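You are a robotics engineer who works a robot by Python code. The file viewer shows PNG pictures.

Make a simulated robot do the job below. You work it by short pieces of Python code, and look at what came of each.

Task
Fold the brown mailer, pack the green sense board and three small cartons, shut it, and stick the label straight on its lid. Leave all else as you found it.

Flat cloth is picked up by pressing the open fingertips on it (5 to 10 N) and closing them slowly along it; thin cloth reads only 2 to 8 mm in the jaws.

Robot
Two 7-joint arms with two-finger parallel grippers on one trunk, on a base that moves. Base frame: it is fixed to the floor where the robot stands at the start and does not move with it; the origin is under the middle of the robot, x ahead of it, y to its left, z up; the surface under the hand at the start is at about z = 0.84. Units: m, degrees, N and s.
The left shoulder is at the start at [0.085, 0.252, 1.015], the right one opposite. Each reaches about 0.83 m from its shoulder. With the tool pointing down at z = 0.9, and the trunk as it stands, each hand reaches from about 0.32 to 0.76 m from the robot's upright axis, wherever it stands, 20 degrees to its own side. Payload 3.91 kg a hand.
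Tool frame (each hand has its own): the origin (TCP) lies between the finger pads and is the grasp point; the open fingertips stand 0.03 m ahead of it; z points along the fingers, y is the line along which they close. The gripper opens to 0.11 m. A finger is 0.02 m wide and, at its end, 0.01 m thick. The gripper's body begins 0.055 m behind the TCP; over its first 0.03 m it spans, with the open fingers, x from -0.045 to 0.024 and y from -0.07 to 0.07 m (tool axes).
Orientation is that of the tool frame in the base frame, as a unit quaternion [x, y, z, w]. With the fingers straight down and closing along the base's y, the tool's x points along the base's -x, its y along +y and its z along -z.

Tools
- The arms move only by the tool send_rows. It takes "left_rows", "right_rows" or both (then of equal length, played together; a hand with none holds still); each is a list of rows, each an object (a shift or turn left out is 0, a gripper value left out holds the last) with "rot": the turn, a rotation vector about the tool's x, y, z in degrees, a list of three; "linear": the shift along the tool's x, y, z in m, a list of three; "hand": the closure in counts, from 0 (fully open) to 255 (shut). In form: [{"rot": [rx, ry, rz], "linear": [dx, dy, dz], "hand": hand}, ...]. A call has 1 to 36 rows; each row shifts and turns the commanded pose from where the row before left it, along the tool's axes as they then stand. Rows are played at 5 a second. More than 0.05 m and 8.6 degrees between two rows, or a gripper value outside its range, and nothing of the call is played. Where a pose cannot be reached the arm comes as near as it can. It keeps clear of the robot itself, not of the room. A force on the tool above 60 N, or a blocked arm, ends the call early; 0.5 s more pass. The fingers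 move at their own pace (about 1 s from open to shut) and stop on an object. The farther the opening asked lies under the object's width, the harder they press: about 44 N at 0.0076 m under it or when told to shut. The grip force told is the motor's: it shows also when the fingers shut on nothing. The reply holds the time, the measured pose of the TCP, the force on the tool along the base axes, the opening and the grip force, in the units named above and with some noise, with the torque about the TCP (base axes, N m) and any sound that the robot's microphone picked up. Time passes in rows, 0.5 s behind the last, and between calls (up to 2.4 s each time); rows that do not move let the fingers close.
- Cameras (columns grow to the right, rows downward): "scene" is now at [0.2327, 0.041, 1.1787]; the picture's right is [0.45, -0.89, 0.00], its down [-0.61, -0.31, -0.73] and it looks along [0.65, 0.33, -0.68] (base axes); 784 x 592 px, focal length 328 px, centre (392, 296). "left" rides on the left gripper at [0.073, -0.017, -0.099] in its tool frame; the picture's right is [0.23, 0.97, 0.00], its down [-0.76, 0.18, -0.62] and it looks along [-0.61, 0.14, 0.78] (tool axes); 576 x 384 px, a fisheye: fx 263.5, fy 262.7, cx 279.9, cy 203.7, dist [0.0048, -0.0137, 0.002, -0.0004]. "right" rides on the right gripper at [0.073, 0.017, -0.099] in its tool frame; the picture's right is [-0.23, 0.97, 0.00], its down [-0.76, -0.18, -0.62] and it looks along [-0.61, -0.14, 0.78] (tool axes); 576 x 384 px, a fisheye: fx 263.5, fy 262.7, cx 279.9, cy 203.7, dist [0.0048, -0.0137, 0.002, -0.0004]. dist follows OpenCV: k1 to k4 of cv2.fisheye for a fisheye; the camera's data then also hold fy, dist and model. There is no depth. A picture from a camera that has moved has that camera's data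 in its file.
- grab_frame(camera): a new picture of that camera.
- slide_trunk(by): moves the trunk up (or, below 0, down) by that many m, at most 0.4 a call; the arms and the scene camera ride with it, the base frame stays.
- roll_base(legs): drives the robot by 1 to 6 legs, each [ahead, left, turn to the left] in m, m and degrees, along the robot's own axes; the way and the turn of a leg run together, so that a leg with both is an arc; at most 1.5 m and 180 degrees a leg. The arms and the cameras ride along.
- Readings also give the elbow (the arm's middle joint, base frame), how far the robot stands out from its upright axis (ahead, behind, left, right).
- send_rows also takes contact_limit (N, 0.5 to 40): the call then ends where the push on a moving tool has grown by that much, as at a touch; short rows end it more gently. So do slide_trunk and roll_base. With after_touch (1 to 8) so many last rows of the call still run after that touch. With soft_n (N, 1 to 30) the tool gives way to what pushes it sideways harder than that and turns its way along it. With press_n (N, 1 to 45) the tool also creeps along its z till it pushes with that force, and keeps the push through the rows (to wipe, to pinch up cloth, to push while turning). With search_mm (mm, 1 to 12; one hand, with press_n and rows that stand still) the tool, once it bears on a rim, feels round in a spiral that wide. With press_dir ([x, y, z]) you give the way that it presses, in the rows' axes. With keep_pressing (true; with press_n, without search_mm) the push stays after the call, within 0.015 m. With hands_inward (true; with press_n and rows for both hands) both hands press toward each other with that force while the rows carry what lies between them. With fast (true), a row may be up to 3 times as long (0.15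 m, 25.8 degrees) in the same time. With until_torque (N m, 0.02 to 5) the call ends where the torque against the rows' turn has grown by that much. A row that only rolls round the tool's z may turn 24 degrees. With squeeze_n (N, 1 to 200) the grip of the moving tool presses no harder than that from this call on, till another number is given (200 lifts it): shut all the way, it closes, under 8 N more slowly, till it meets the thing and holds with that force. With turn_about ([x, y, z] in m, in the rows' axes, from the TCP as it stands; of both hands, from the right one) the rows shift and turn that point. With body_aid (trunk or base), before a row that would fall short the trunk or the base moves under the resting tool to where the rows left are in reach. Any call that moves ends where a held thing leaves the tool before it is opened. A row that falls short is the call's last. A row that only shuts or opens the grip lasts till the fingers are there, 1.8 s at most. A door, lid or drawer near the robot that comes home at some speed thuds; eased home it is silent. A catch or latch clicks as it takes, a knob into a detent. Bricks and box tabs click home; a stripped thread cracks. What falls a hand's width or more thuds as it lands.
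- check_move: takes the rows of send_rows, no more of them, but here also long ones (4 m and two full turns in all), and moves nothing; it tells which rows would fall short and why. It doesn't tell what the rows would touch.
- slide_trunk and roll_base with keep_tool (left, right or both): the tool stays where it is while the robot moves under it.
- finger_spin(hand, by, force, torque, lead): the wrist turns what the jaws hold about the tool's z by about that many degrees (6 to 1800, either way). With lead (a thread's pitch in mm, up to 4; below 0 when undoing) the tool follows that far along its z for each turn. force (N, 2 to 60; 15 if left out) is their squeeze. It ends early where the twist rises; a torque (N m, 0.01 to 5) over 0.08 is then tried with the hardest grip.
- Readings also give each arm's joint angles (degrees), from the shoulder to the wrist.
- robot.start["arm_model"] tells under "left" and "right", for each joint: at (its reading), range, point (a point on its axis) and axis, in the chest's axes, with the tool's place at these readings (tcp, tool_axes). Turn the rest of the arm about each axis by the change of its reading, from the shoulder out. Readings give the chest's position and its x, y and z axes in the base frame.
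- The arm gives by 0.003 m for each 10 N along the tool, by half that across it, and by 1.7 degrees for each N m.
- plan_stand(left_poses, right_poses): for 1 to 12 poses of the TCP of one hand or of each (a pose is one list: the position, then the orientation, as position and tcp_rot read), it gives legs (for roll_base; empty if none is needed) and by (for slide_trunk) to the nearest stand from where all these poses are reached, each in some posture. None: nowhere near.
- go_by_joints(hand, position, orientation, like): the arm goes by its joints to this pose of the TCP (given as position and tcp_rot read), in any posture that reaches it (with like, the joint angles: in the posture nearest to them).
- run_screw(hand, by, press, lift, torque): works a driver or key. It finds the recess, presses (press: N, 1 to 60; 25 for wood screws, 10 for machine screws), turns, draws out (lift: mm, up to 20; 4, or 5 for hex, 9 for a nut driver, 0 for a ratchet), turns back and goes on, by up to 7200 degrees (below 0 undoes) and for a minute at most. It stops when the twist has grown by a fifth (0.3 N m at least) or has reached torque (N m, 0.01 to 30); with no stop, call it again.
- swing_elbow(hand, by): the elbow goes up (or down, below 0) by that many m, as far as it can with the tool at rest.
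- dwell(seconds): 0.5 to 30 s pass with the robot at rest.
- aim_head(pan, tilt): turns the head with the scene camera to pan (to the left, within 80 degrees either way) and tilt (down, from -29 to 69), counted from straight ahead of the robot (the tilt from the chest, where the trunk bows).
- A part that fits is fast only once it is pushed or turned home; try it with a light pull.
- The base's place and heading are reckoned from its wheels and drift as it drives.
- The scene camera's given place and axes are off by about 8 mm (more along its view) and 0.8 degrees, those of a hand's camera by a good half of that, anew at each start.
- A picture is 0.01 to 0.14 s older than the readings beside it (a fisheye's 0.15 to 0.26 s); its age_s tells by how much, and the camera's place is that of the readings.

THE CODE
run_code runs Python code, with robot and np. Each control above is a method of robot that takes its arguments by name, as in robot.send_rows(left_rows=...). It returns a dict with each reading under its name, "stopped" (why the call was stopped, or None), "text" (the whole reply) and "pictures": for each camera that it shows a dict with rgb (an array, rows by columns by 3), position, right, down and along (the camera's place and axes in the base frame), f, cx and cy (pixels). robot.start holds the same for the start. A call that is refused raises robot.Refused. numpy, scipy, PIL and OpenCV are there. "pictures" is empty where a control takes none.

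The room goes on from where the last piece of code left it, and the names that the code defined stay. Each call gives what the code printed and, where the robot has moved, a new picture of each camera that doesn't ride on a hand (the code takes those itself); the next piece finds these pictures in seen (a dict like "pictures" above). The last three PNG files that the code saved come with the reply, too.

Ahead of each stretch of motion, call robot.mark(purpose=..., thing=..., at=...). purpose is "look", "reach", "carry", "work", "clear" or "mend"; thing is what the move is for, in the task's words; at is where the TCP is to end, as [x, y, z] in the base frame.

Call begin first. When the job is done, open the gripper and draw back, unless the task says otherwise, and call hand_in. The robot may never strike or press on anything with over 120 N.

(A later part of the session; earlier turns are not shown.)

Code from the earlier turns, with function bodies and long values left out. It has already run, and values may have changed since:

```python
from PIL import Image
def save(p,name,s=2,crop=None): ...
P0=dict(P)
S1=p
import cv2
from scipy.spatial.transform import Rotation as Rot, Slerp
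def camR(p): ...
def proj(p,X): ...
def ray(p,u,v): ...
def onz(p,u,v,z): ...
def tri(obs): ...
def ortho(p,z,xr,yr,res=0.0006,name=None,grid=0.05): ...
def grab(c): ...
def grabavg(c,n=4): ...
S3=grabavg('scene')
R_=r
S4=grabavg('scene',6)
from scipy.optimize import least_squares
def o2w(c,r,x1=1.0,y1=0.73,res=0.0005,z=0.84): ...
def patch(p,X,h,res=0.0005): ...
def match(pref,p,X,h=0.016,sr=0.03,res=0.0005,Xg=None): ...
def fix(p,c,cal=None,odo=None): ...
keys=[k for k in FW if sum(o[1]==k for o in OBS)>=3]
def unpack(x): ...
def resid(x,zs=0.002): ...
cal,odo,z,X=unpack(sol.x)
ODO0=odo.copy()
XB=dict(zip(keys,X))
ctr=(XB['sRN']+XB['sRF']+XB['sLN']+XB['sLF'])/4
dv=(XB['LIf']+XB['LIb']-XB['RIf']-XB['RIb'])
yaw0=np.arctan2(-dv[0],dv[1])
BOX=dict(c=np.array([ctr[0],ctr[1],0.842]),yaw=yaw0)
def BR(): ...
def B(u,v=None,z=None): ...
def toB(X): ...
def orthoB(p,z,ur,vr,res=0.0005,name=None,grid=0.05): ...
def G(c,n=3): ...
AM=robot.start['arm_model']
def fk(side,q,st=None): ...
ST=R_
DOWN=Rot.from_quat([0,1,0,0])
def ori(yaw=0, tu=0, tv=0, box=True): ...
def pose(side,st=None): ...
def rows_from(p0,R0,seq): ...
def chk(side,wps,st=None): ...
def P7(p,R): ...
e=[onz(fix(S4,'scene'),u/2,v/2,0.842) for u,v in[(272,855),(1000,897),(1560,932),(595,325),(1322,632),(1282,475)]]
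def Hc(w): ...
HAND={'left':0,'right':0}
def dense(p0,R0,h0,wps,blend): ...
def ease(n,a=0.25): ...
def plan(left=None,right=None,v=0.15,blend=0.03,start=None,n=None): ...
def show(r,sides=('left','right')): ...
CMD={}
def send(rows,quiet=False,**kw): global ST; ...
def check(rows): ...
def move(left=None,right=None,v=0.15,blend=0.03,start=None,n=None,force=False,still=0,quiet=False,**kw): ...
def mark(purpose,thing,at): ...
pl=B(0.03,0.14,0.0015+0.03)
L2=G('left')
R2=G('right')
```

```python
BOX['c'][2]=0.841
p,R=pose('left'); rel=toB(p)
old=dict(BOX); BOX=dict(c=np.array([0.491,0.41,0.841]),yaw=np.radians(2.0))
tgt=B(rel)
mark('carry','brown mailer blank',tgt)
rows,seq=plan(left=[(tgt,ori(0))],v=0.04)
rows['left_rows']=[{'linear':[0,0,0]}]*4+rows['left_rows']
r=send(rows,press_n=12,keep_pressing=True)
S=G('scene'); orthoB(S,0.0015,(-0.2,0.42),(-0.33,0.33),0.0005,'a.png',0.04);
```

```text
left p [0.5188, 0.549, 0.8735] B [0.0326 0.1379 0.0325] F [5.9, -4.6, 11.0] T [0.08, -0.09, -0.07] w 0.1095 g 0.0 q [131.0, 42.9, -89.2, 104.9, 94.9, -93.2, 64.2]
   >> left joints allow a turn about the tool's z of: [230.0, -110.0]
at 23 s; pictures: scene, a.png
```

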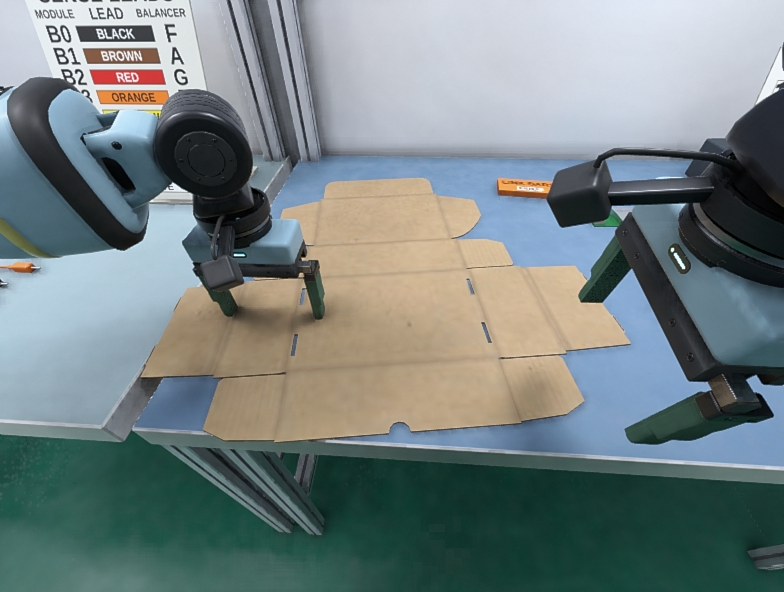

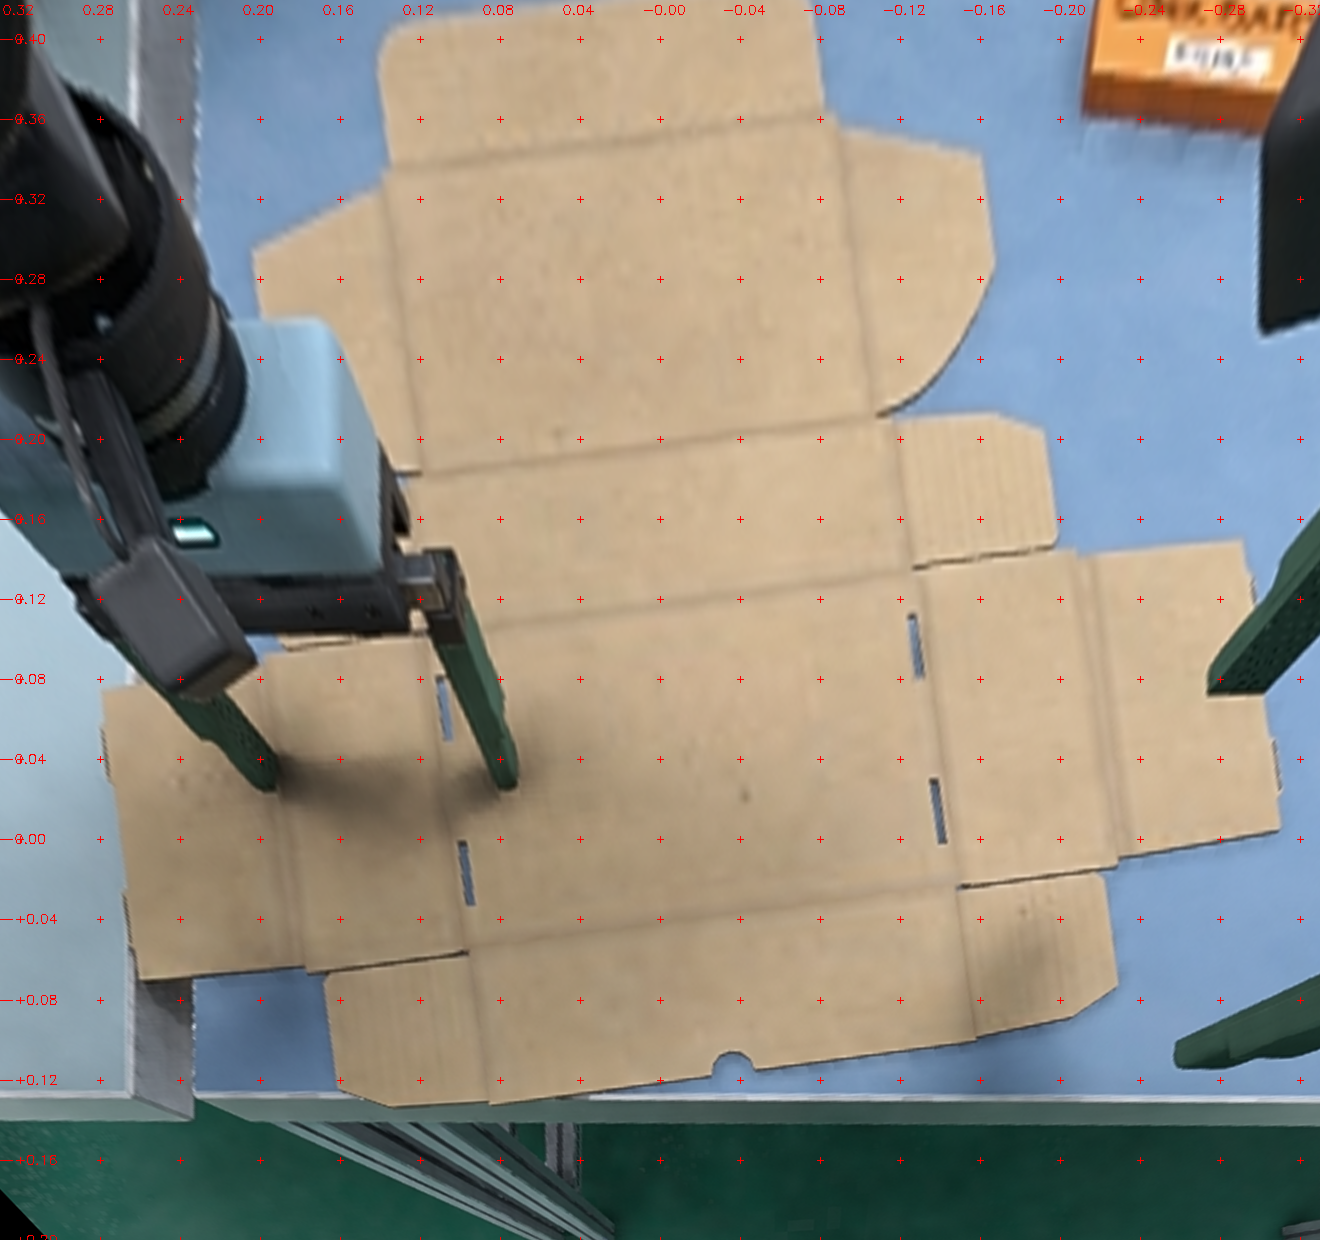

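```python
S3c=fix(S3,'scene'); S4c=fix(S4,'scene'); S0c=fix(P0['scene'],'scene',odo=ODO0); S1c=fix(S1,'scene',odo=ODO0)
TL,e=tri([(S3c,380,170.2),(S0c,639,76.5),(S1c,242,207.5)]); print('board top left',TL,e)
BL=onz(S3c,411,359,0.841); BRr=onz(S3c,614.5,311.5,0.841); print(BL,BRr,onz(S1c,587,437,0.841))
BOARD=dict(o=BL,a=BRr-BL,b=TL-BL)
# blank pose from the slots
S4ref=fix(S4,'scene'); 
LOC={'sRN':(-0.0415,-0.1185),'sRF':(0.042,-0.1185),'sLN':(-0.0415,0.1185),'sLF':(0.042,0.1185)}
def fitpose(pairs):
    A=np.array([a for a,b in pairs]); W=np.array([b[:2] for a,b in pairs]); a0=A.mean(0); w0=W.mean(0)
    H=(A-a0).T@(W-w0); th=np.arctan2(H[0,1]-H[1,0],H[0,0]+H[1,1]); R=np.array([[np.cos(th),-np.sin(th)],[np.sin(th),np.cos(th)]])
    c=w0-R@a0; print('fit',c,np.degrees(th),'res mm',(1e3*np.linalg.norm(A@R.T+c-W,axis=1)).round(1))
    return dict(c=np.array([c[0],c[1],0.841]),yaw=th)
def ob(c,r,u1,v1,res,z=0.0015): return B(u1-r*res,v1-c*res,z)
BOX=fitpose([(LOC[k],ob(*cr,0.42,0.33,0.0005)) for k,cr in dict(sRN=(938,811),sRF=(916,646),sLN=(466,873),sLF=(444,708)).items()])
print(B(0.076,-0.23,0))
```

```text
board top left [0.6956 0.0057 1.1042] [2.266447124715577e-05, 0.0004203968667878748, 0.0004048249273638876]
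[0.5561 0.045  0.841 ] [ 0.4386 -0.3603  0.841 ] [ 0.436  -0.3562  0.841 ]
fit [0.5315 0.3959] 9.49550964418533 res mm [0.6 0.5 0.5 0.6]
[0.6444 0.1816 0.841 ]
at 23 s; pictures: none, as the robot has not moved
```

```python
def tcp_for(pt,R,off): return np.asarray(pt)-R.apply(off)   # TCP such that the tool point off lies at pt
Rr=ori(-90,-1.5,0); print(BR().inv().apply(Rr.apply([0,1,0])))
pad=np.array([0,0.055,0.03])
pr=tcp_for(B(0.076+0.009,-0.235,0),Rr,pad)
mark('reach','brown mailer blank, back edge of its right side flap',pr)
pL,RL=pose('left')
move(left=[(pL+[0,0,0.016],RL)],right=[(pr+[-0.02,0.01,0.055],Rr),(pr+[0,0,0.009],Rr)],v=0.15)
R3=G('right')
move(right=[(pr+[0,0,-0.006],Rr)],v=0.015,contact_limit=2.5)
R4=G('right'); save(R4,'a.png',2)
```

```text
[ 0.9997 -0.     -0.0262]
left p [0.5173, 0.5496, 0.8841] B [0.0113 0.154  0.0431] F [-0.4, -0.4, -0.4] T [0.0, 0.01, 0.0] w 0.1102 g 0.0 q [131.6, 42.7, -88.4, 104.5, 96.3, -94.6, 64.0]
right p [0.6006, 0.1682, 0.8806] B [ 0.0306 -0.2359  0.0396] F [-1.2, -0.3, 0.3] T [-0.01, 0.0, -0.02] w 0.11 g 0.1 q [135.6, 30.7, -97.0, 80.8, -79.8, 91.2, -49.7]
   >> left joints allow a turn about the tool's z of: [230.0, -110.0] | right joints allow a turn about the tool's z of: [230.0, -120.0]
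STOPPED: stopped in row 6 (right hand): the force on the tool changed by as much as was asked; the commanded pose now lies on the row's line, as far along as the tool got
right p [0.6006, 0.171, 0.8728] B [ 0.031  -0.2332  0.0318] F [-0.1, 0.3, 1.3] T [0.02, 0.0, 0.01] w 0.11 g 0.1 q [134.7, 30.6, -97.1, 81.1, -80.5, 90.4, -49.4]
   >> right joints allow a turn about the tool's z of: [220.0, -120.0] | stopped in row 6 (right hand): the force on the tool changed by as much as was asked; the commanded pose now lies on the row's line, as far along as the tool got
at 27 s; pictures: scene, a.png
```

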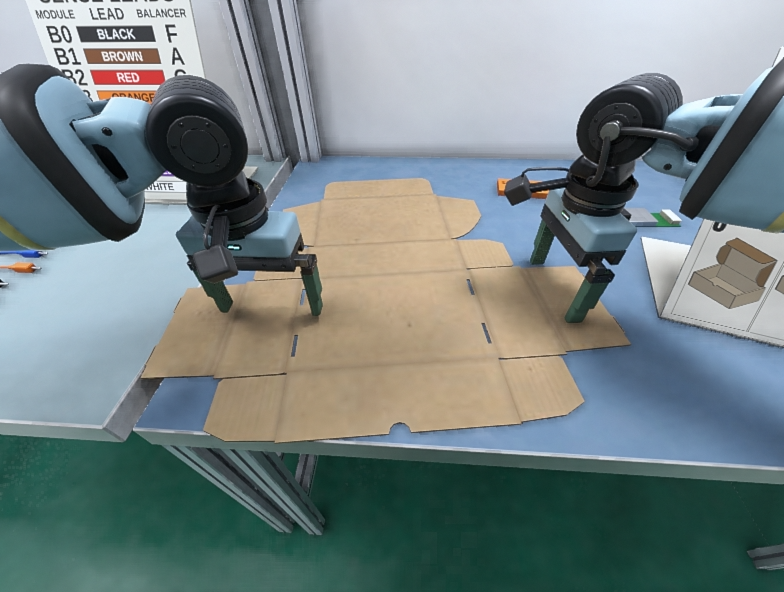

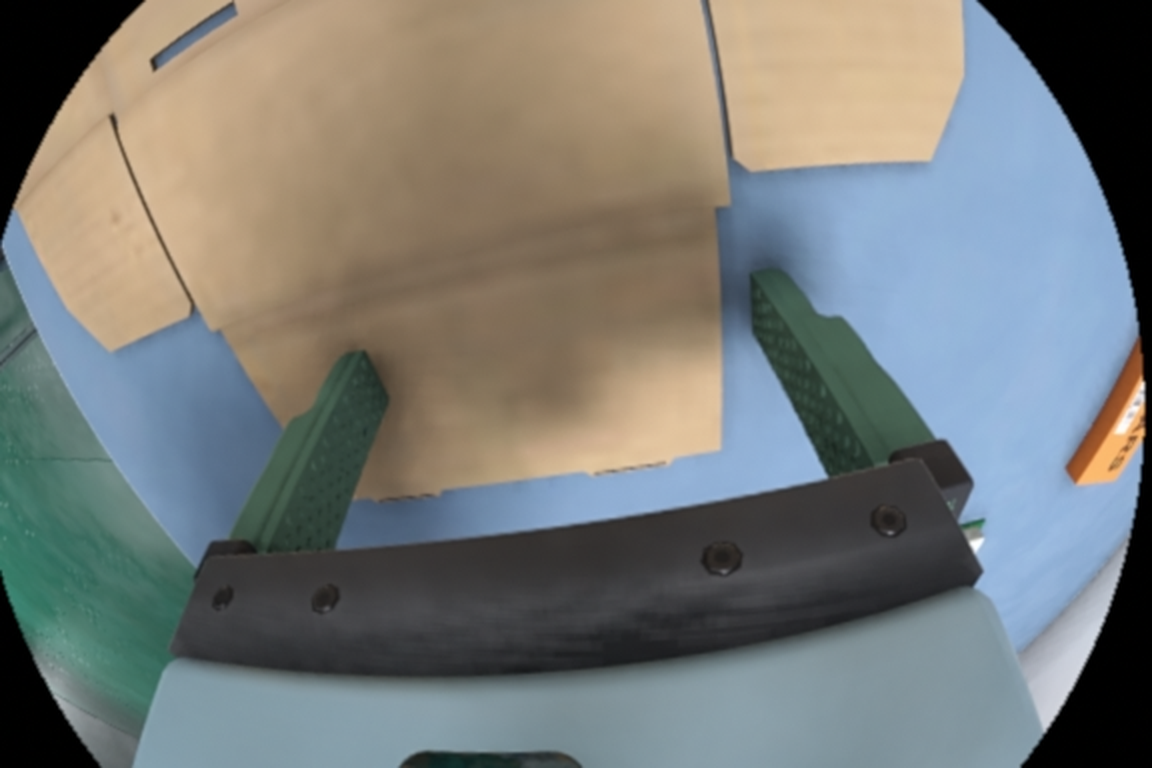

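```python
p,R=pose('right')
tgt=p+np.array([-0.085,-0.004,0]); Rt=Rot.from_euler('z',-11,degrees=True)*R
mark('carry','brown mailer blank',tgt)
move(right=[(tgt,Rt)],v=0.05,press_n=2.5)
S=G('scene'); R5=G('right'); save(R5,'b.png',2)
BOX=dict(c=np.array([0.502,0.41,0.841]),yaw=np.radians(-2))
orthoB(S,0.0015,(-0.2,0.42),(-0.33,0.33),0.0005,'a.png',0.04);
```

```text
right p [0.5157, 0.1681, 0.8722] B [-0.0532 -0.222   0.0312] F [1.2, 0.0, 0.3] T [0.03, -0.02, -0.01] w 0.11 g 0.0 q [136.1, 40.3, -96.4, 104.0, -80.2, 89.5, -25.2]
   >> right joints allow a turn about the tool's z of: [200.0, -140.0]
at 29 s; pictures: scene, b.png, a.png
```

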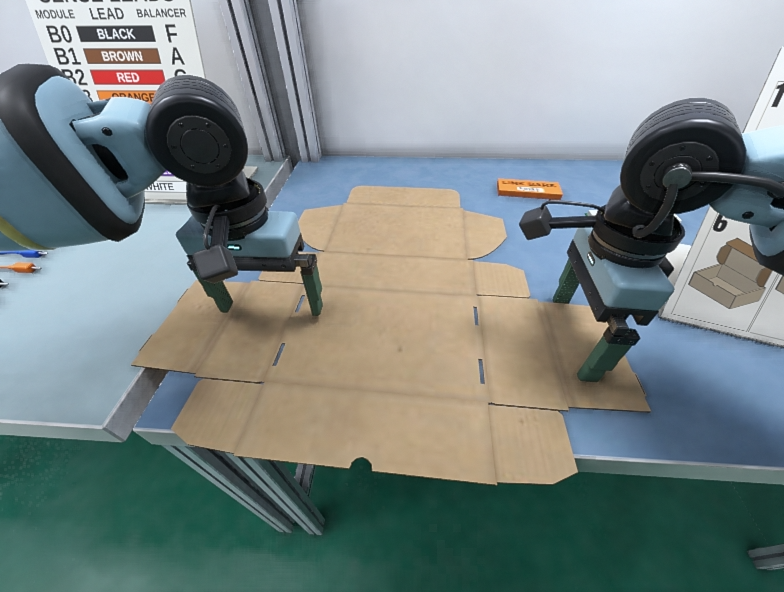

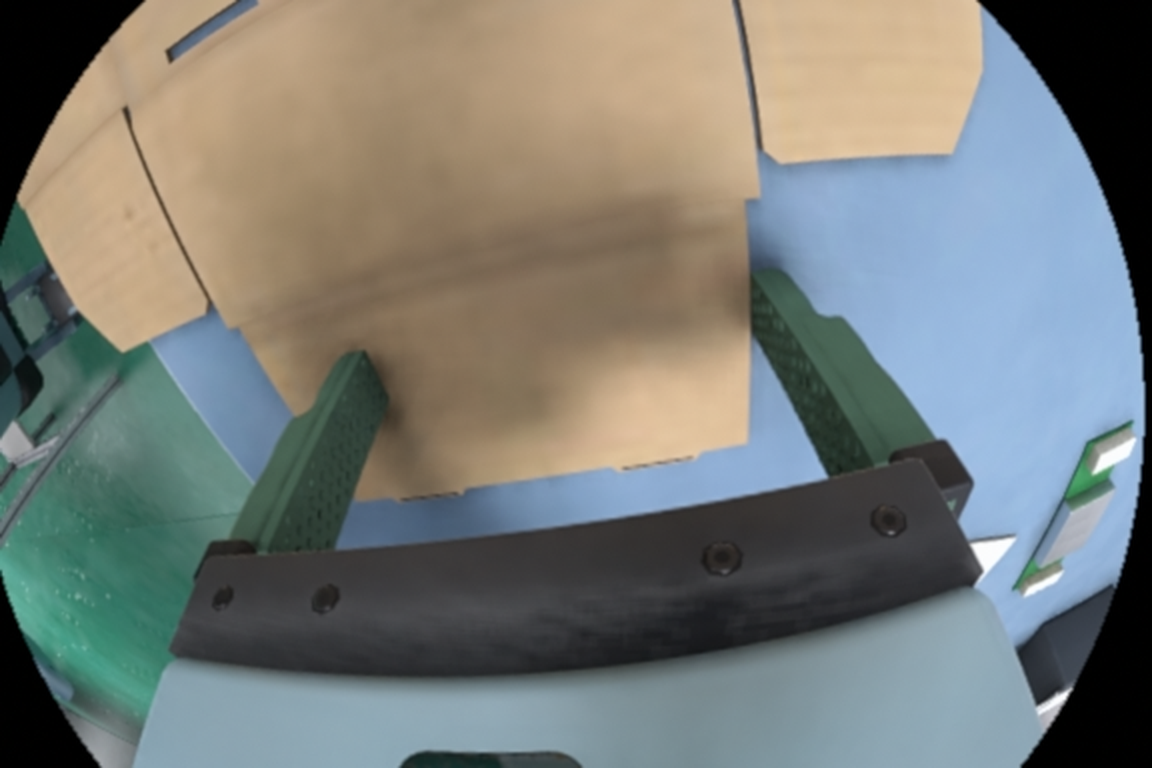

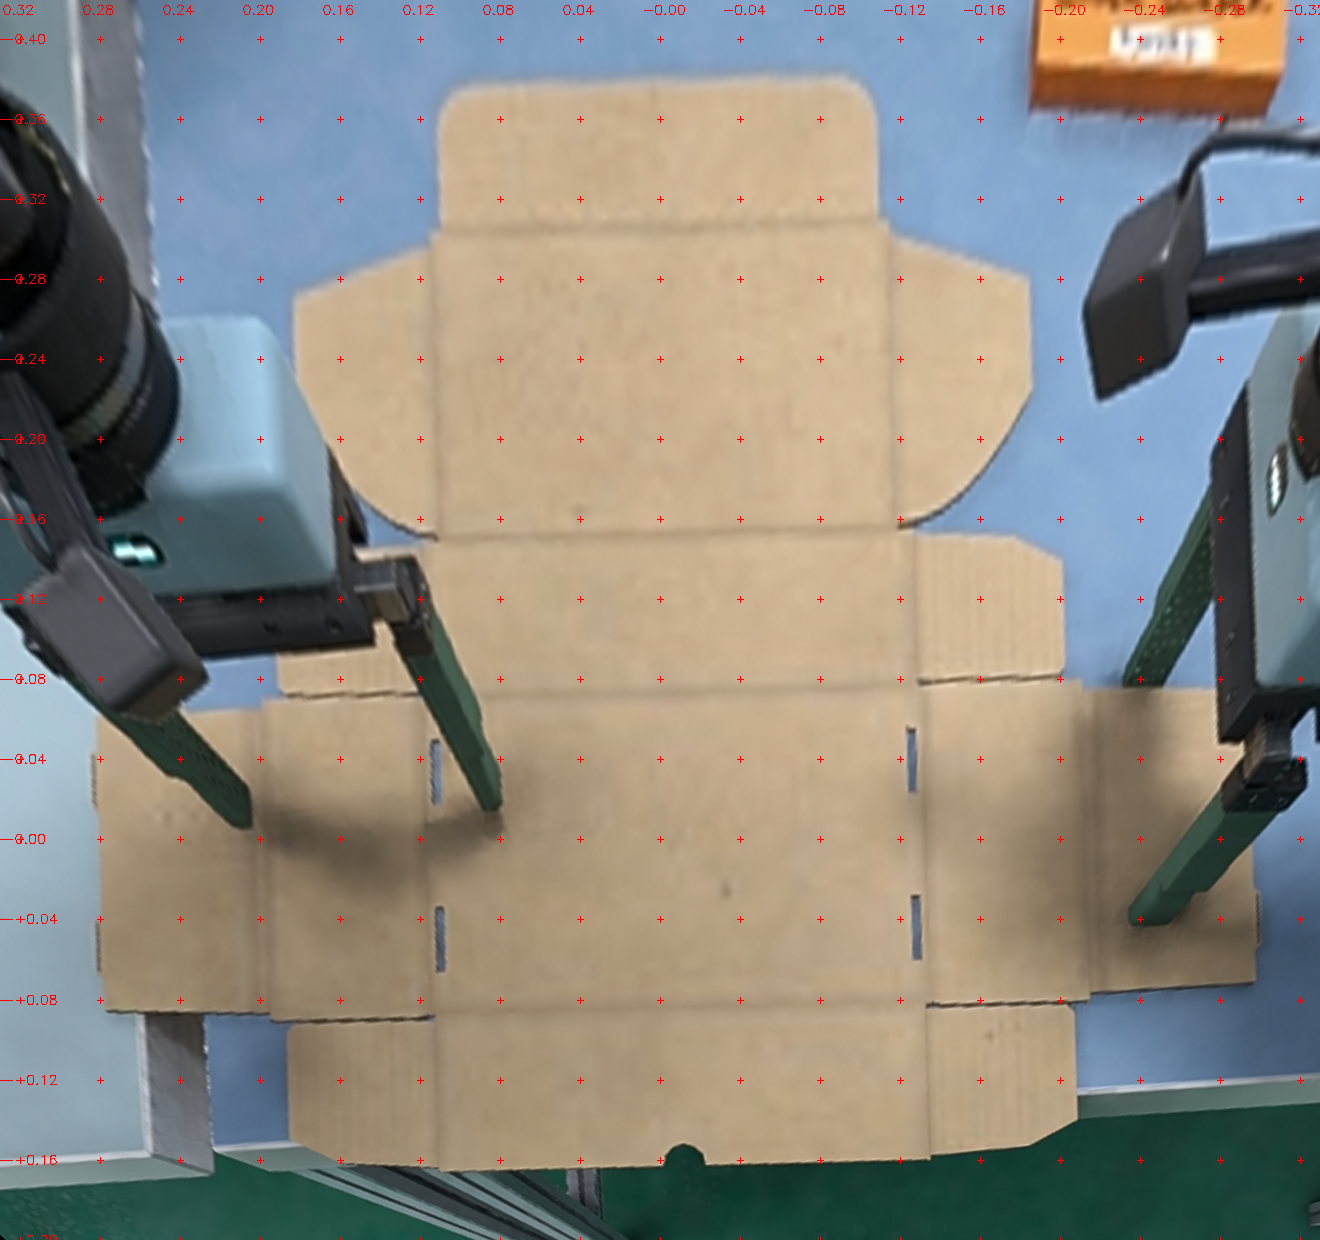

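```python
BOX=fitpose([(LOC[k],ob(*cr,0.42,0.33,0.0005)) for k,cr in dict(sRN=(916,928),sRF=(912,760),sLN=(440,939),sLF=(436,772)).items()])
Lw=0.0785
def fw_pose(th,phi,s,v=-0.07,clear=0.0,w=0.11):
    t=np.radians(th); E=B(-0.0785-Lw*np.cos(t)-clear-0.0015*np.sin(t),v,0.0005+Lw*np.sin(t)); R=ori(-90,phi,0)
    return tcp_for(E,R,[0,-w/2,0.03-s]),R
p0,R0=fw_pose(0,25,0.024); pA=p0+[0,0,-0.010]
pre=pA-R0.apply([0,0,0.05])+BR().apply([-0.004,0,0])
pR,RR=pose('right'); pL,RL=pose('left')
mark('reach','front wall of the brown mailer',pA)
pl=B(0.022,0.148,0.0315)
move(right=[(pR+[-0.02,0.01,0.035],RR),(pre+[0.005,-0.02,0.012],R0),(pre,R0),(pA,R0)],left=[(pl+[0,0,0.003],ori(0))],v=0.12,blend=0.02)
r=send({'left_rows':[{'linear':[0,0,0]}]*5},press_n=8,keep_pressing=True)
R6=G('right'); save(R6,'a.png',2)
```

```text
fit [0.4966 0.4022] -0.6177851040385343 res mm [0.6 0.6 0.5 0.5]
left p [0.5204, 0.5499, 0.8758] B [0.0222 0.148  0.0348] F [-0.3, -0.1, -2.2] T [0.01, 0.01, 0.0] w 0.1102 g 0.0 q [130.8, 42.6, -88.5, 104.2, 95.4, -94.2, 61.2]
right p [0.3863, 0.331, 0.8601] B [-0.1095 -0.0724  0.0191] F [-0.5, 0.3, 0.7] T [-0.02, 0.01, 0.0] w 0.11 g 0.1 q [142.5, 13.8, -99.7, 131.0, -103.0, 86.3, 28.9]
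   >> left joints allow a turn about the tool's z of: [230.0, -110.0] | right joints allow a turn about the tool's z of: [150.0, -200.0]
left p [0.5204, 0.5501, 0.8732] B [0.0222 0.1482 0.0322] F [-0.6, 1.1, 7.2] T [0.02, 0.04, 0.02] w 0.1102 g 0.2 q [130.4, 42.6, -88.5, 104.3, 95.0, -94.0, 61.3]
   >> left joints allow a turn about the tool's z of: [230.0, -110.0]
at 34 s; pictures: scene, a.png
```

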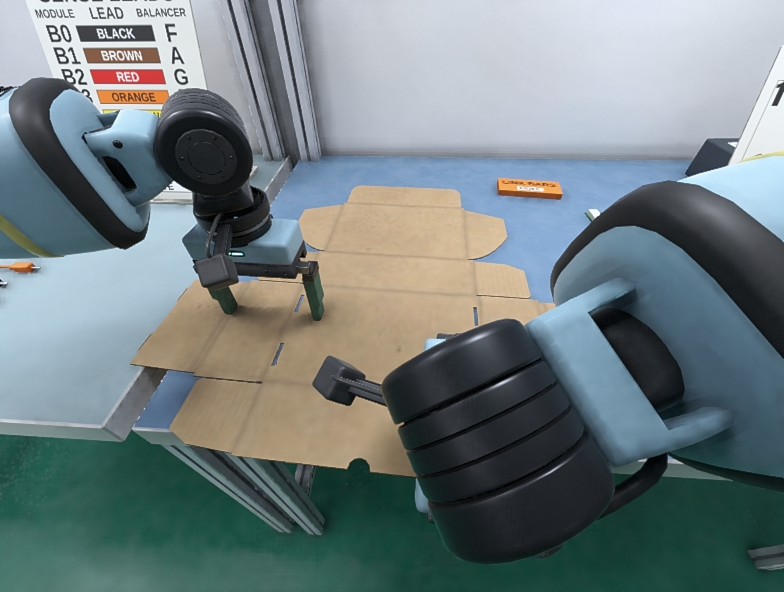

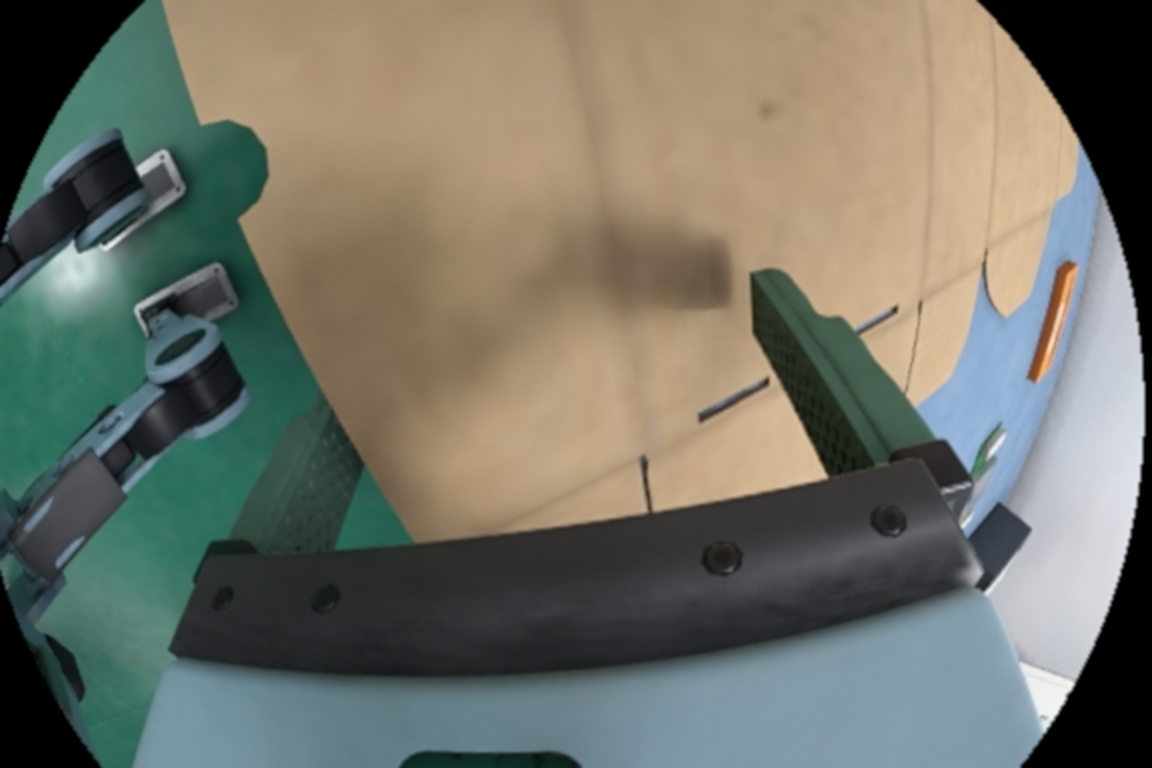

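```python
def resync(side,gain=1.0):
    p,R=pose(side); F=R.inv().apply(ST[side+'_force'])
    F=np.where(np.abs(F)>1.5,F,0)
    pm=p-R.apply(F*np.array([0.00015,0.00015,0.0003]))
    if gain>=1 or side not in CMD: CMD[side]=(pm,R)
    else:
        pc,Rc=CMD[side]; CMD[side]=(pc+gain*(pm-pc),Rc*Rot.from_rotvec(gain*(Rc.inv()*R).as_rotvec()))
def move(left=None,right=None,v=0.15,blend=0.03,n=None,force=False,still=0,quiet=False,dry=False,**kw):
    rows,seqs=plan(left,right,v,blend,CMD,n)
    t=check(rows)
    if dry: print(len(next(iter(rows.values()))),'rows;',t); return
    if 'every row is in reach' not in t:
        print('CHECK:',t)
        if not force: raise RuntimeError('not in reach')
    for k in rows: rows[k]+= [{'linear':[0,0,0]} for i in range(still)]
    r=send(rows,quiet,**kw)
    for s,q in seqs.items():
        CMD[s]=(q[-1][0],q[-1][1]); p,R=pose(s)
        if not quiet: print('   err',s,(1e3*BR().inv().apply(p-CMD[s][0])).round(1),'mm',np.degrees((R*CMD[s][1].inv()).as_rotvec()).round(1))
        resync(s,1.0 if (r['stopped'] or 'press_n' in kw or 'soft_n' in kw or np.linalg.norm(p-CMD[s][0])>0.008) else 0.35)
    return r
def hold(side,N,n=5,**kw):
    r=send({side+'_rows':[{'linear':[0,0,0]}]*n},press_n=N,keep_pressing=True,**kw); resync(side); return r
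def grip(side,w,n=1,**kw):
    return send({side+'_rows':[{'linear':[0,0,0],'hand':int(round(Hc(w)))}]*n},**kw)
resync('left'); resync('right')
wps=[fw_pose(th,25 if th<=35 else 25*(88-th)/53,np.interp(th,[0,30,90],[0.024,0.018,0.035]),v=-0.072) for th in range(0,51,5)]
mark('work','front wall of the brown mailer',wps[-1][0])
move(right=wps,v=0.06,blend=0.005,still=4)
R7=G('right'); save(R7,'a.png',2); L7=G('left'); save(L7,'b.png',2)
```

```text
right p [0.4129, 0.3303, 0.9226] B [-0.0829 -0.0728  0.0816] F [-4.2, -2.5, -2.5] T [-0.07, 0.04, 0.19] w 0.11 g 0.2 q [145.0, 17.5, -92.2, 121.1, -88.9, 88.0, 14.3]
   >> right joints allow a turn about the tool's z of: [160.0, -180.0]
   err right [-3.2 -0.8 -2. ] mm [-0.2 -0.1  0. ]
at 37 s; pictures: scene, a.png, b.png
```

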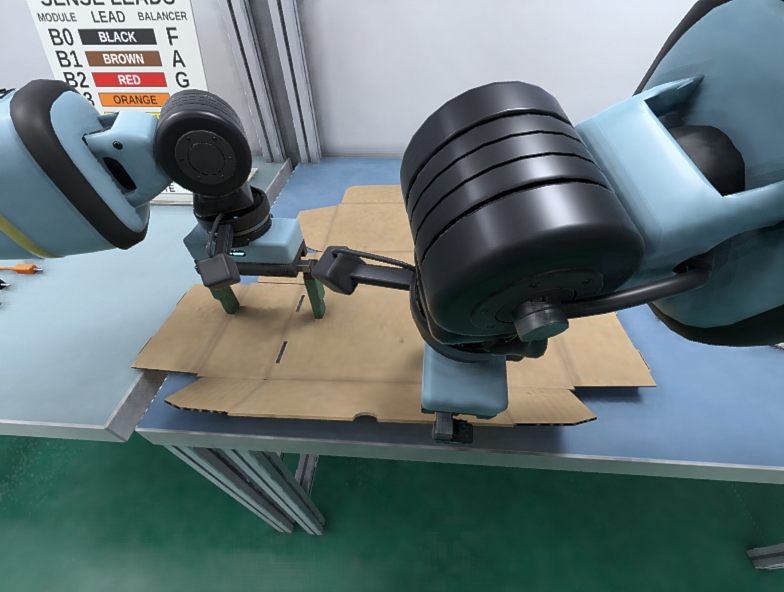

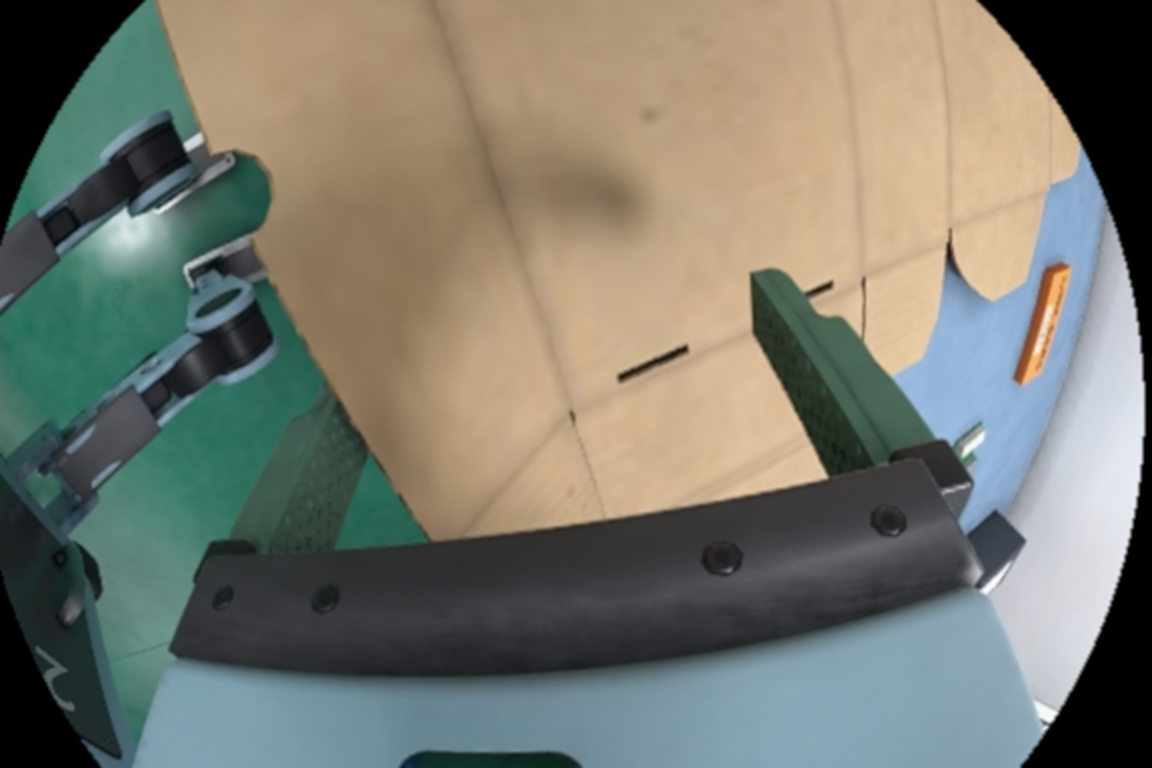

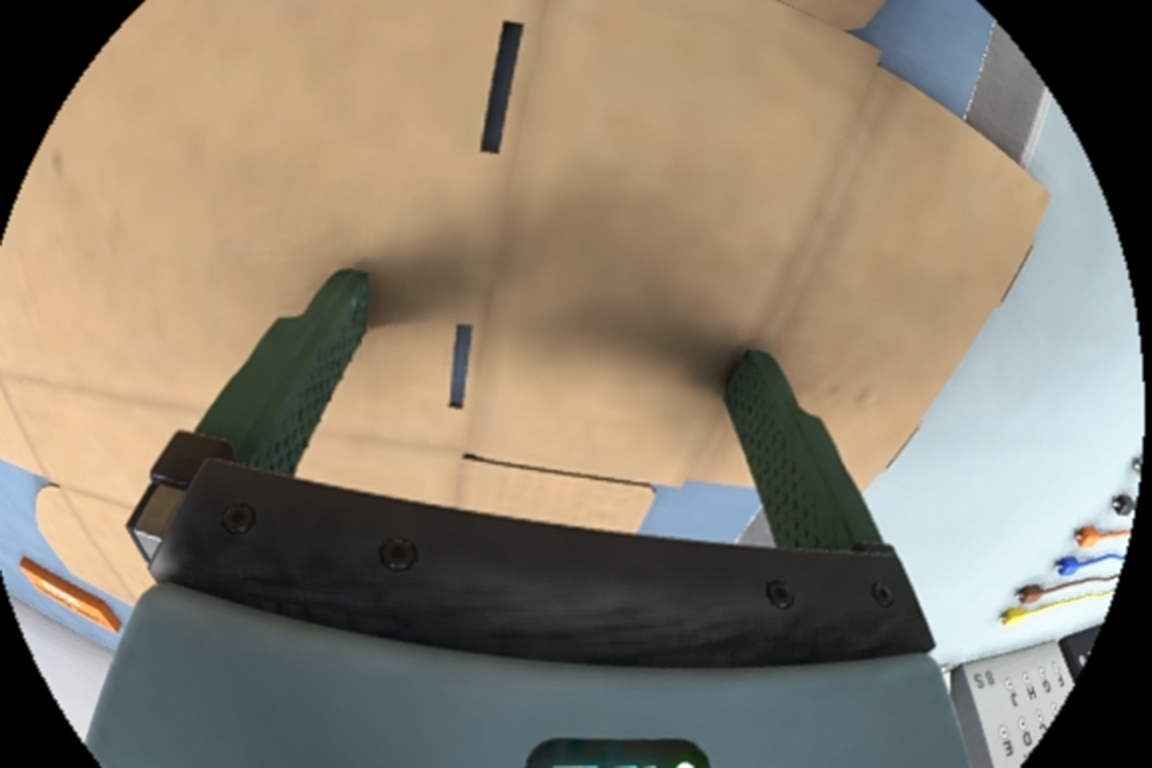

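```python
# panel: parent, hinge point, hinge axis (positive = fold up/in), outline
def mir(o): return [(a,-b) for a,b in o]
earF=[(-0.082,0.122),(-0.082,0.192),(-0.086,0.196),(-0.139,0.196),(-0.152,0.171),(-0.155,0.122)]
earK=[(-a,b) for a,b in earF]
dust=[(0.160,0.1135),(0.162,0.126),(0.172,0.146),(0.192,0.166),(0.224,0.184),(0.280,0.184),(0.305,0.1135)]
outer=[(-0.080,0.1255),(-0.080,0.204),(0.080,0.204),(0.080,0.1255)]
strip=[(-0.076,0.204),(-0.076,0.211),(0.076,0.211),(0.076,0.204)]
inner=[(-0.076,0.211),(-0.073,0.287),(-0.056,0.287),(-0.054,0.290),(-0.029,0.290),(-0.027,0.287),(0.027,0.287),(0.029,0.290),(0.054,0.290),(0.056,0.287),(0.073,0.287),(0.076,0.211)]
PAN={'base':(None,None,None,[(-0.0785,-0.1255),(-0.0785,0.1255),(0.079,0.1255),(0.079,-0.1255)]),
'F':('base',(-0.0785,0),(0,1),[(-0.0785,-0.122),(-0.157,-0.122),(-0.157,-0.011),(-0.146,0),(-0.157,0.011),(-0.157,0.122),(-0.0785,0.122)]),
'K':('base',(0.079,0),(0,-1),[(0.079,-0.122),(0.158,-0.122),(0.158,0.122),(0.079,0.122)]),
'lid':('K',(0.158,0),(0,-1),[(0.158,-0.1135),(0.311,-0.1135),(0.311,0.1135),(0.158,0.1135)]),
'T':('lid',(0.311,0),(0,-1),[(0.311,-0.110),(0.365,-0.110),(0.379,-0.104),(0.385,-0.09),(0.385,0.09),(0.379,0.104),(0.365,0.110),(0.311,0.110)])}
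for s,sg in(('L',1),('R',-1)):
    m=(lambda o:o) if sg>0 else mir
    PAN['F'+s]=('F',(0,sg*0.122),(sg,0),m(earF)); PAN['K'+s]=('K',(0,sg*0.122),(sg,0),m(earK)); PAN['D'+s]=('lid',(0,sg*0.1135),(sg,0),m(dust))
    PAN['O'+s]=('base',(0,sg*0.1255),(sg,0),m(outer)); PAN['S'+s]=('O'+s,(0,sg*0.204),(sg,0),m(strip)); PAN['I'+s]=('S'+s,(0,sg*0.211),(sg,0),m(inner))
ANG={k:0. for k in PAN if k!='base'}; ANG.update(du=0,dv=0,dz=0,rx=0,ry=0,rz=0)
def panT(k,A):
    if k=='base':
        return (BR()*Rot.from_rotvec(np.radians([A['rx'],A['ry'],A['rz']]))).as_matrix(),B(A['du']*1e-3,A['dv']*1e-3,0.001+A['dz']*1e-3)
    par,hp,ax,_=PAN[k]; R,t=panT(par,A); Rh=Rot.from_rotvec(np.radians(A[k])*np.array([ax[0],ax[1],0.])).as_matrix(); h=np.array([hp[0],hp[1],0.])
    return R@Rh,R@(h-Rh@h)+t
def PP(k,u,v,n=0,A=None):
    R,t=panT(k,A or ANG); return R@np.array([u,v,n])+t
def wire(p,name,s=2,A=None,crop=None,pans=None,extra=()):
    A=A or ANG; im=Image.fromarray(p['rgb']); x0,y0=(crop[:2] if crop else (0,0))
    if crop: im=im.crop(crop)
    im=np.array(im.resize((int(im.width*s),int(im.height*s)),Image.LANCZOS))
    def line(a,b,col):
        X=a+(b-a)*np.linspace(0,1,12)[:,None]
        if ((X-p['position'])@camR(p)[:,2]).min()<0.005 and p.get('model')!='fisheye': return
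        uv=((proj(p,X)+0.5-[x0,y0])*s-0.5)
        if np.abs(uv).max()<1e4: cv2.polylines(im,[(uv*16).astype(np.int32)],False,col,1,cv2.LINE_AA,4)
    for k in (PAN if pans is None else pans):
        o=[PP(k,*q,A=A) for q in PAN[k][3]]
        for a,b in zip(o,o[1:]+o[:1]): line(a,b,(255,0,0))
    if pans is None or 'base' in pans:
        for u,v in LOC.values(): line(PP('base',u-0.016,v,A=A),PP('base',u+0.016,v,A=A),(255,255,0))
    for a,b in extra: line(np.array(a),np.array(b),(0,255,0))
    Image.fromarray(im).save(name)
def fitA(picks,free,apply=True,pri=30):
    # picks: (picture, panel, u, v, col, row) in pixels of the 2x picture
    def f(x):
        A=dict(ANG); A.update(zip(free,x))
        return np.concatenate([proj(p,PP(k,u,v,A=A))[0]-np.array([(c+0.5)/2-0.5,(r+0.5)/2-0.5]) for p,k,u,v,c,r in picks]+[(x-x0)/pri])
    x0=np.array([ANG[k] for k in free],float); s=least_squares(f,x0,loss='soft_l1')
    print({k:round(float(a),1) for k,a in zip(free,s.x)},'res px',np.linalg.norm(s.fun[:2*len(picks)].reshape(-1,2),axis=1).round(1))
    if apply: ANG.update(zip(free,s.x))
S=G('scene')
ANG['F']=35
fitA([(R7,'base',-0.0415,-0.1185,653,363),(R7,'base',-0.0785,-0.122,572,413),(R7,'base',-0.021,-0.0245,650,115),(R7,'base',0.080,-0.122,862,279),(L7,'base',-0.0415,0.1185,502,87),(L7,'base',0.042,0.1185,460,366),(L7,'base',0.080,0.122,467,457),
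 (R7,'F',-0.157,-0.011,253,240),(R7,'F',-0.146,0.0,272,185),(S,'F',-0.157,0.122,456,831),(S,'F',-0.139,0.196,331,800),(S,'F',-0.139,-0.196,1193,840),(S,'base',-0.0415,0.1185,562,704)],['du','dv','dz','rx','ry','rz','F'])
wire(S,'a.png'); wire(R7,'b.png')
print(ST['left_force'],ST['left_torque'])
```

```text
{'du': 6.8, 'dv': -1.1, 'dz': 8.0, 'rx': -3.0, 'ry': 1.7, 'rz': 2.5, 'F': 35.5} res px [1.4 1.7 3.3 0.4 3.5 3.6 1.  4.  0.7 1.7 2.3 5.3 1.4]
[5.1, -1.7, 8.3] [-0.33, -0.09, 0.28]
at 37 s; pictures: a.png, b.png
```

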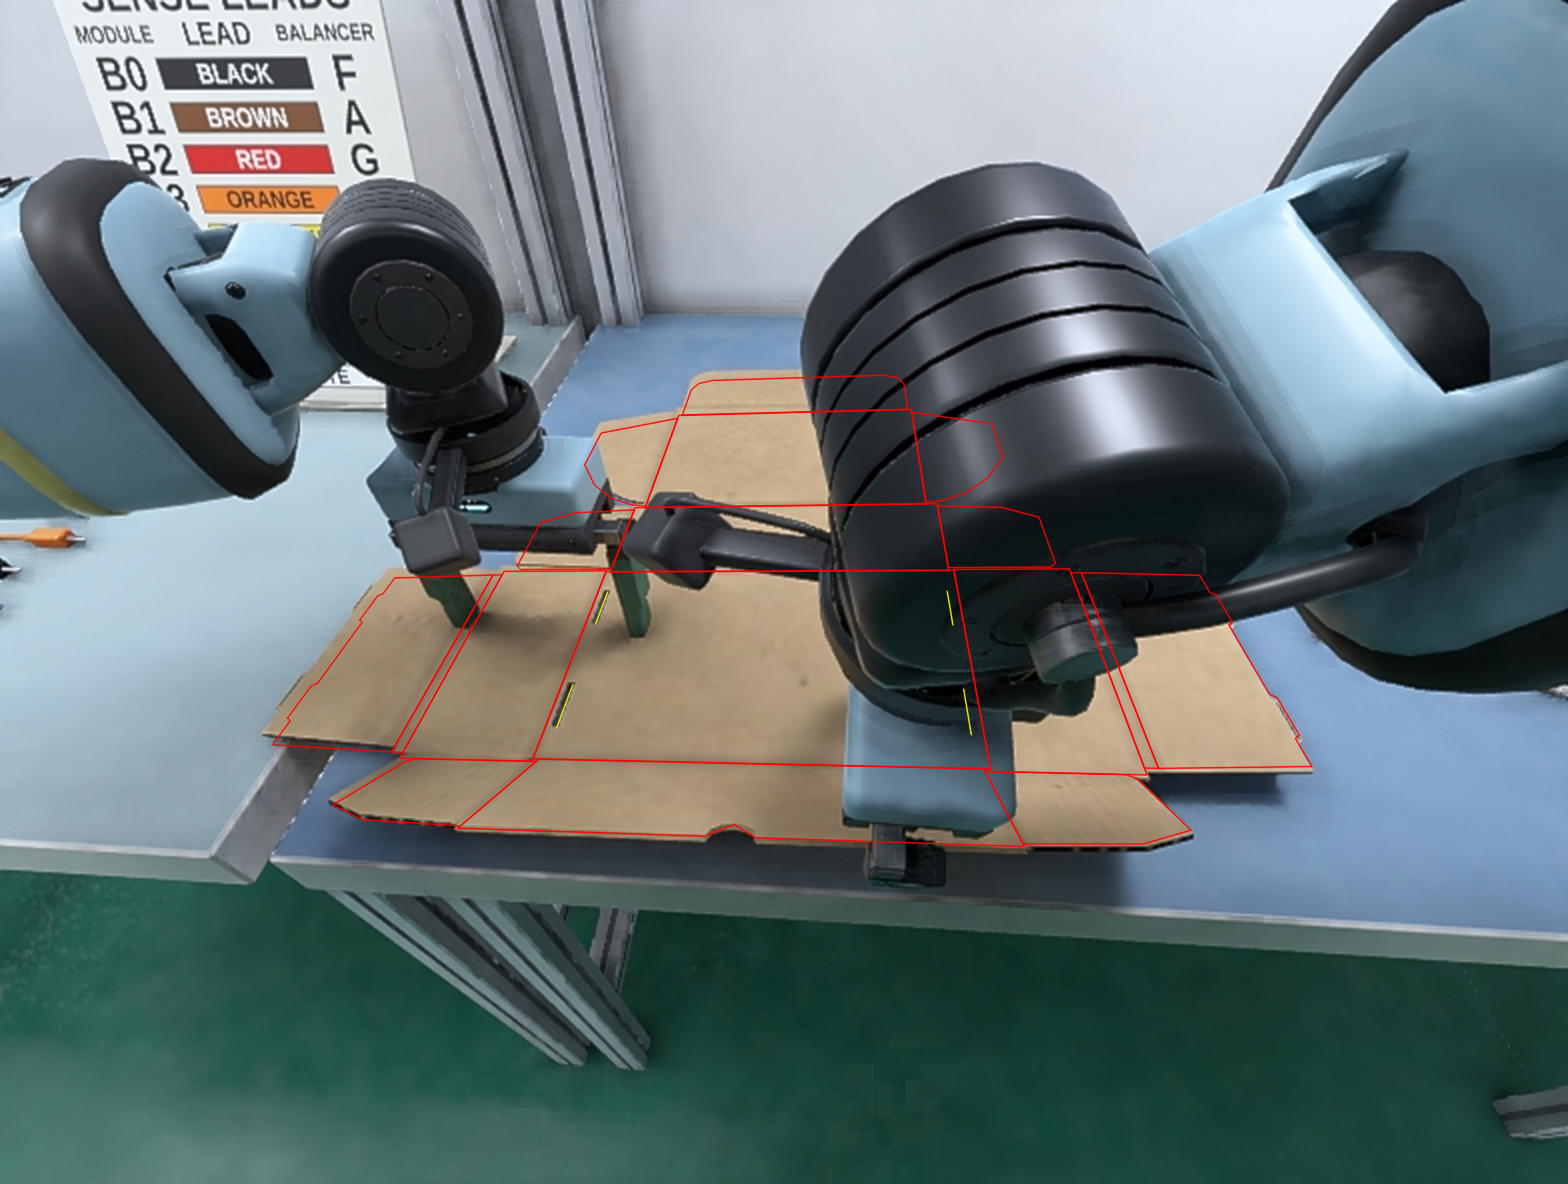

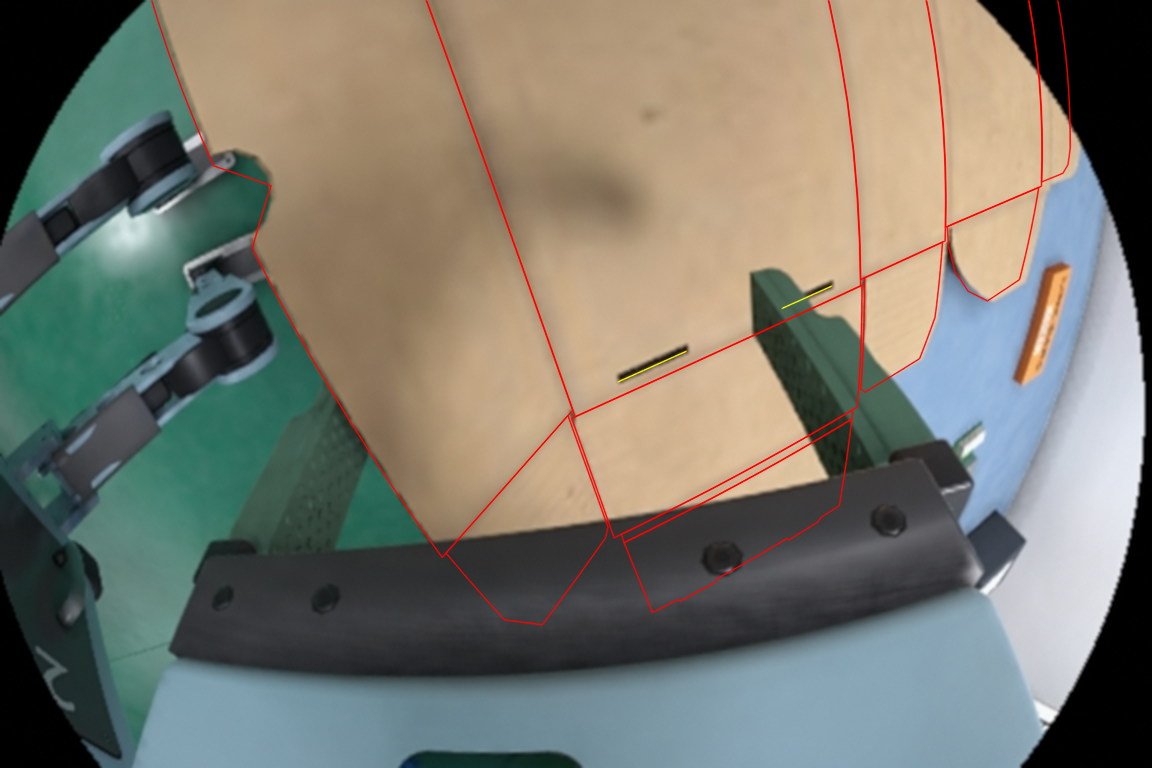

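```python
mark('work','front wall of the brown mailer',pose('right')[0])
hold('left',28,n=6)
show(ST,['right'])
R7=G('right'); L7=G('left'); S=G('scene')
ANG.update(dz=0,rx=0,ry=0,F=43)
wire(R7,'b.png'); wire(S,'a.png',crop=(100,200,700,480))
```

```text
left p [0.5208, 0.5487, 0.873] B [0.0226 0.1468 0.032 ] F [3.3, -1.7, 27.4] T [0.13, 0.04, 0.25] w 0.1102 g 0.1 q [129.5, 42.6, -88.4, 104.2, 94.0, -93.2, 61.7]
   >> left joints allow a turn about the tool's z of: [230.0, -110.0]
right p [0.414, 0.3314, 0.9216] B [-0.0818 -0.0717  0.0806] F [-3.0, -1.1, -2.8] T [-0.06, -0.05, 0.12] w 0.11 g 0.8 q [144.9, 17.3, -92.4, 120.9, -89.3, 87.9, 14.3]
   >> left joints allow a turn about the tool's z of: [230.0, -110.0]
at 38 s; pictures: scene, b.png, a.png
```

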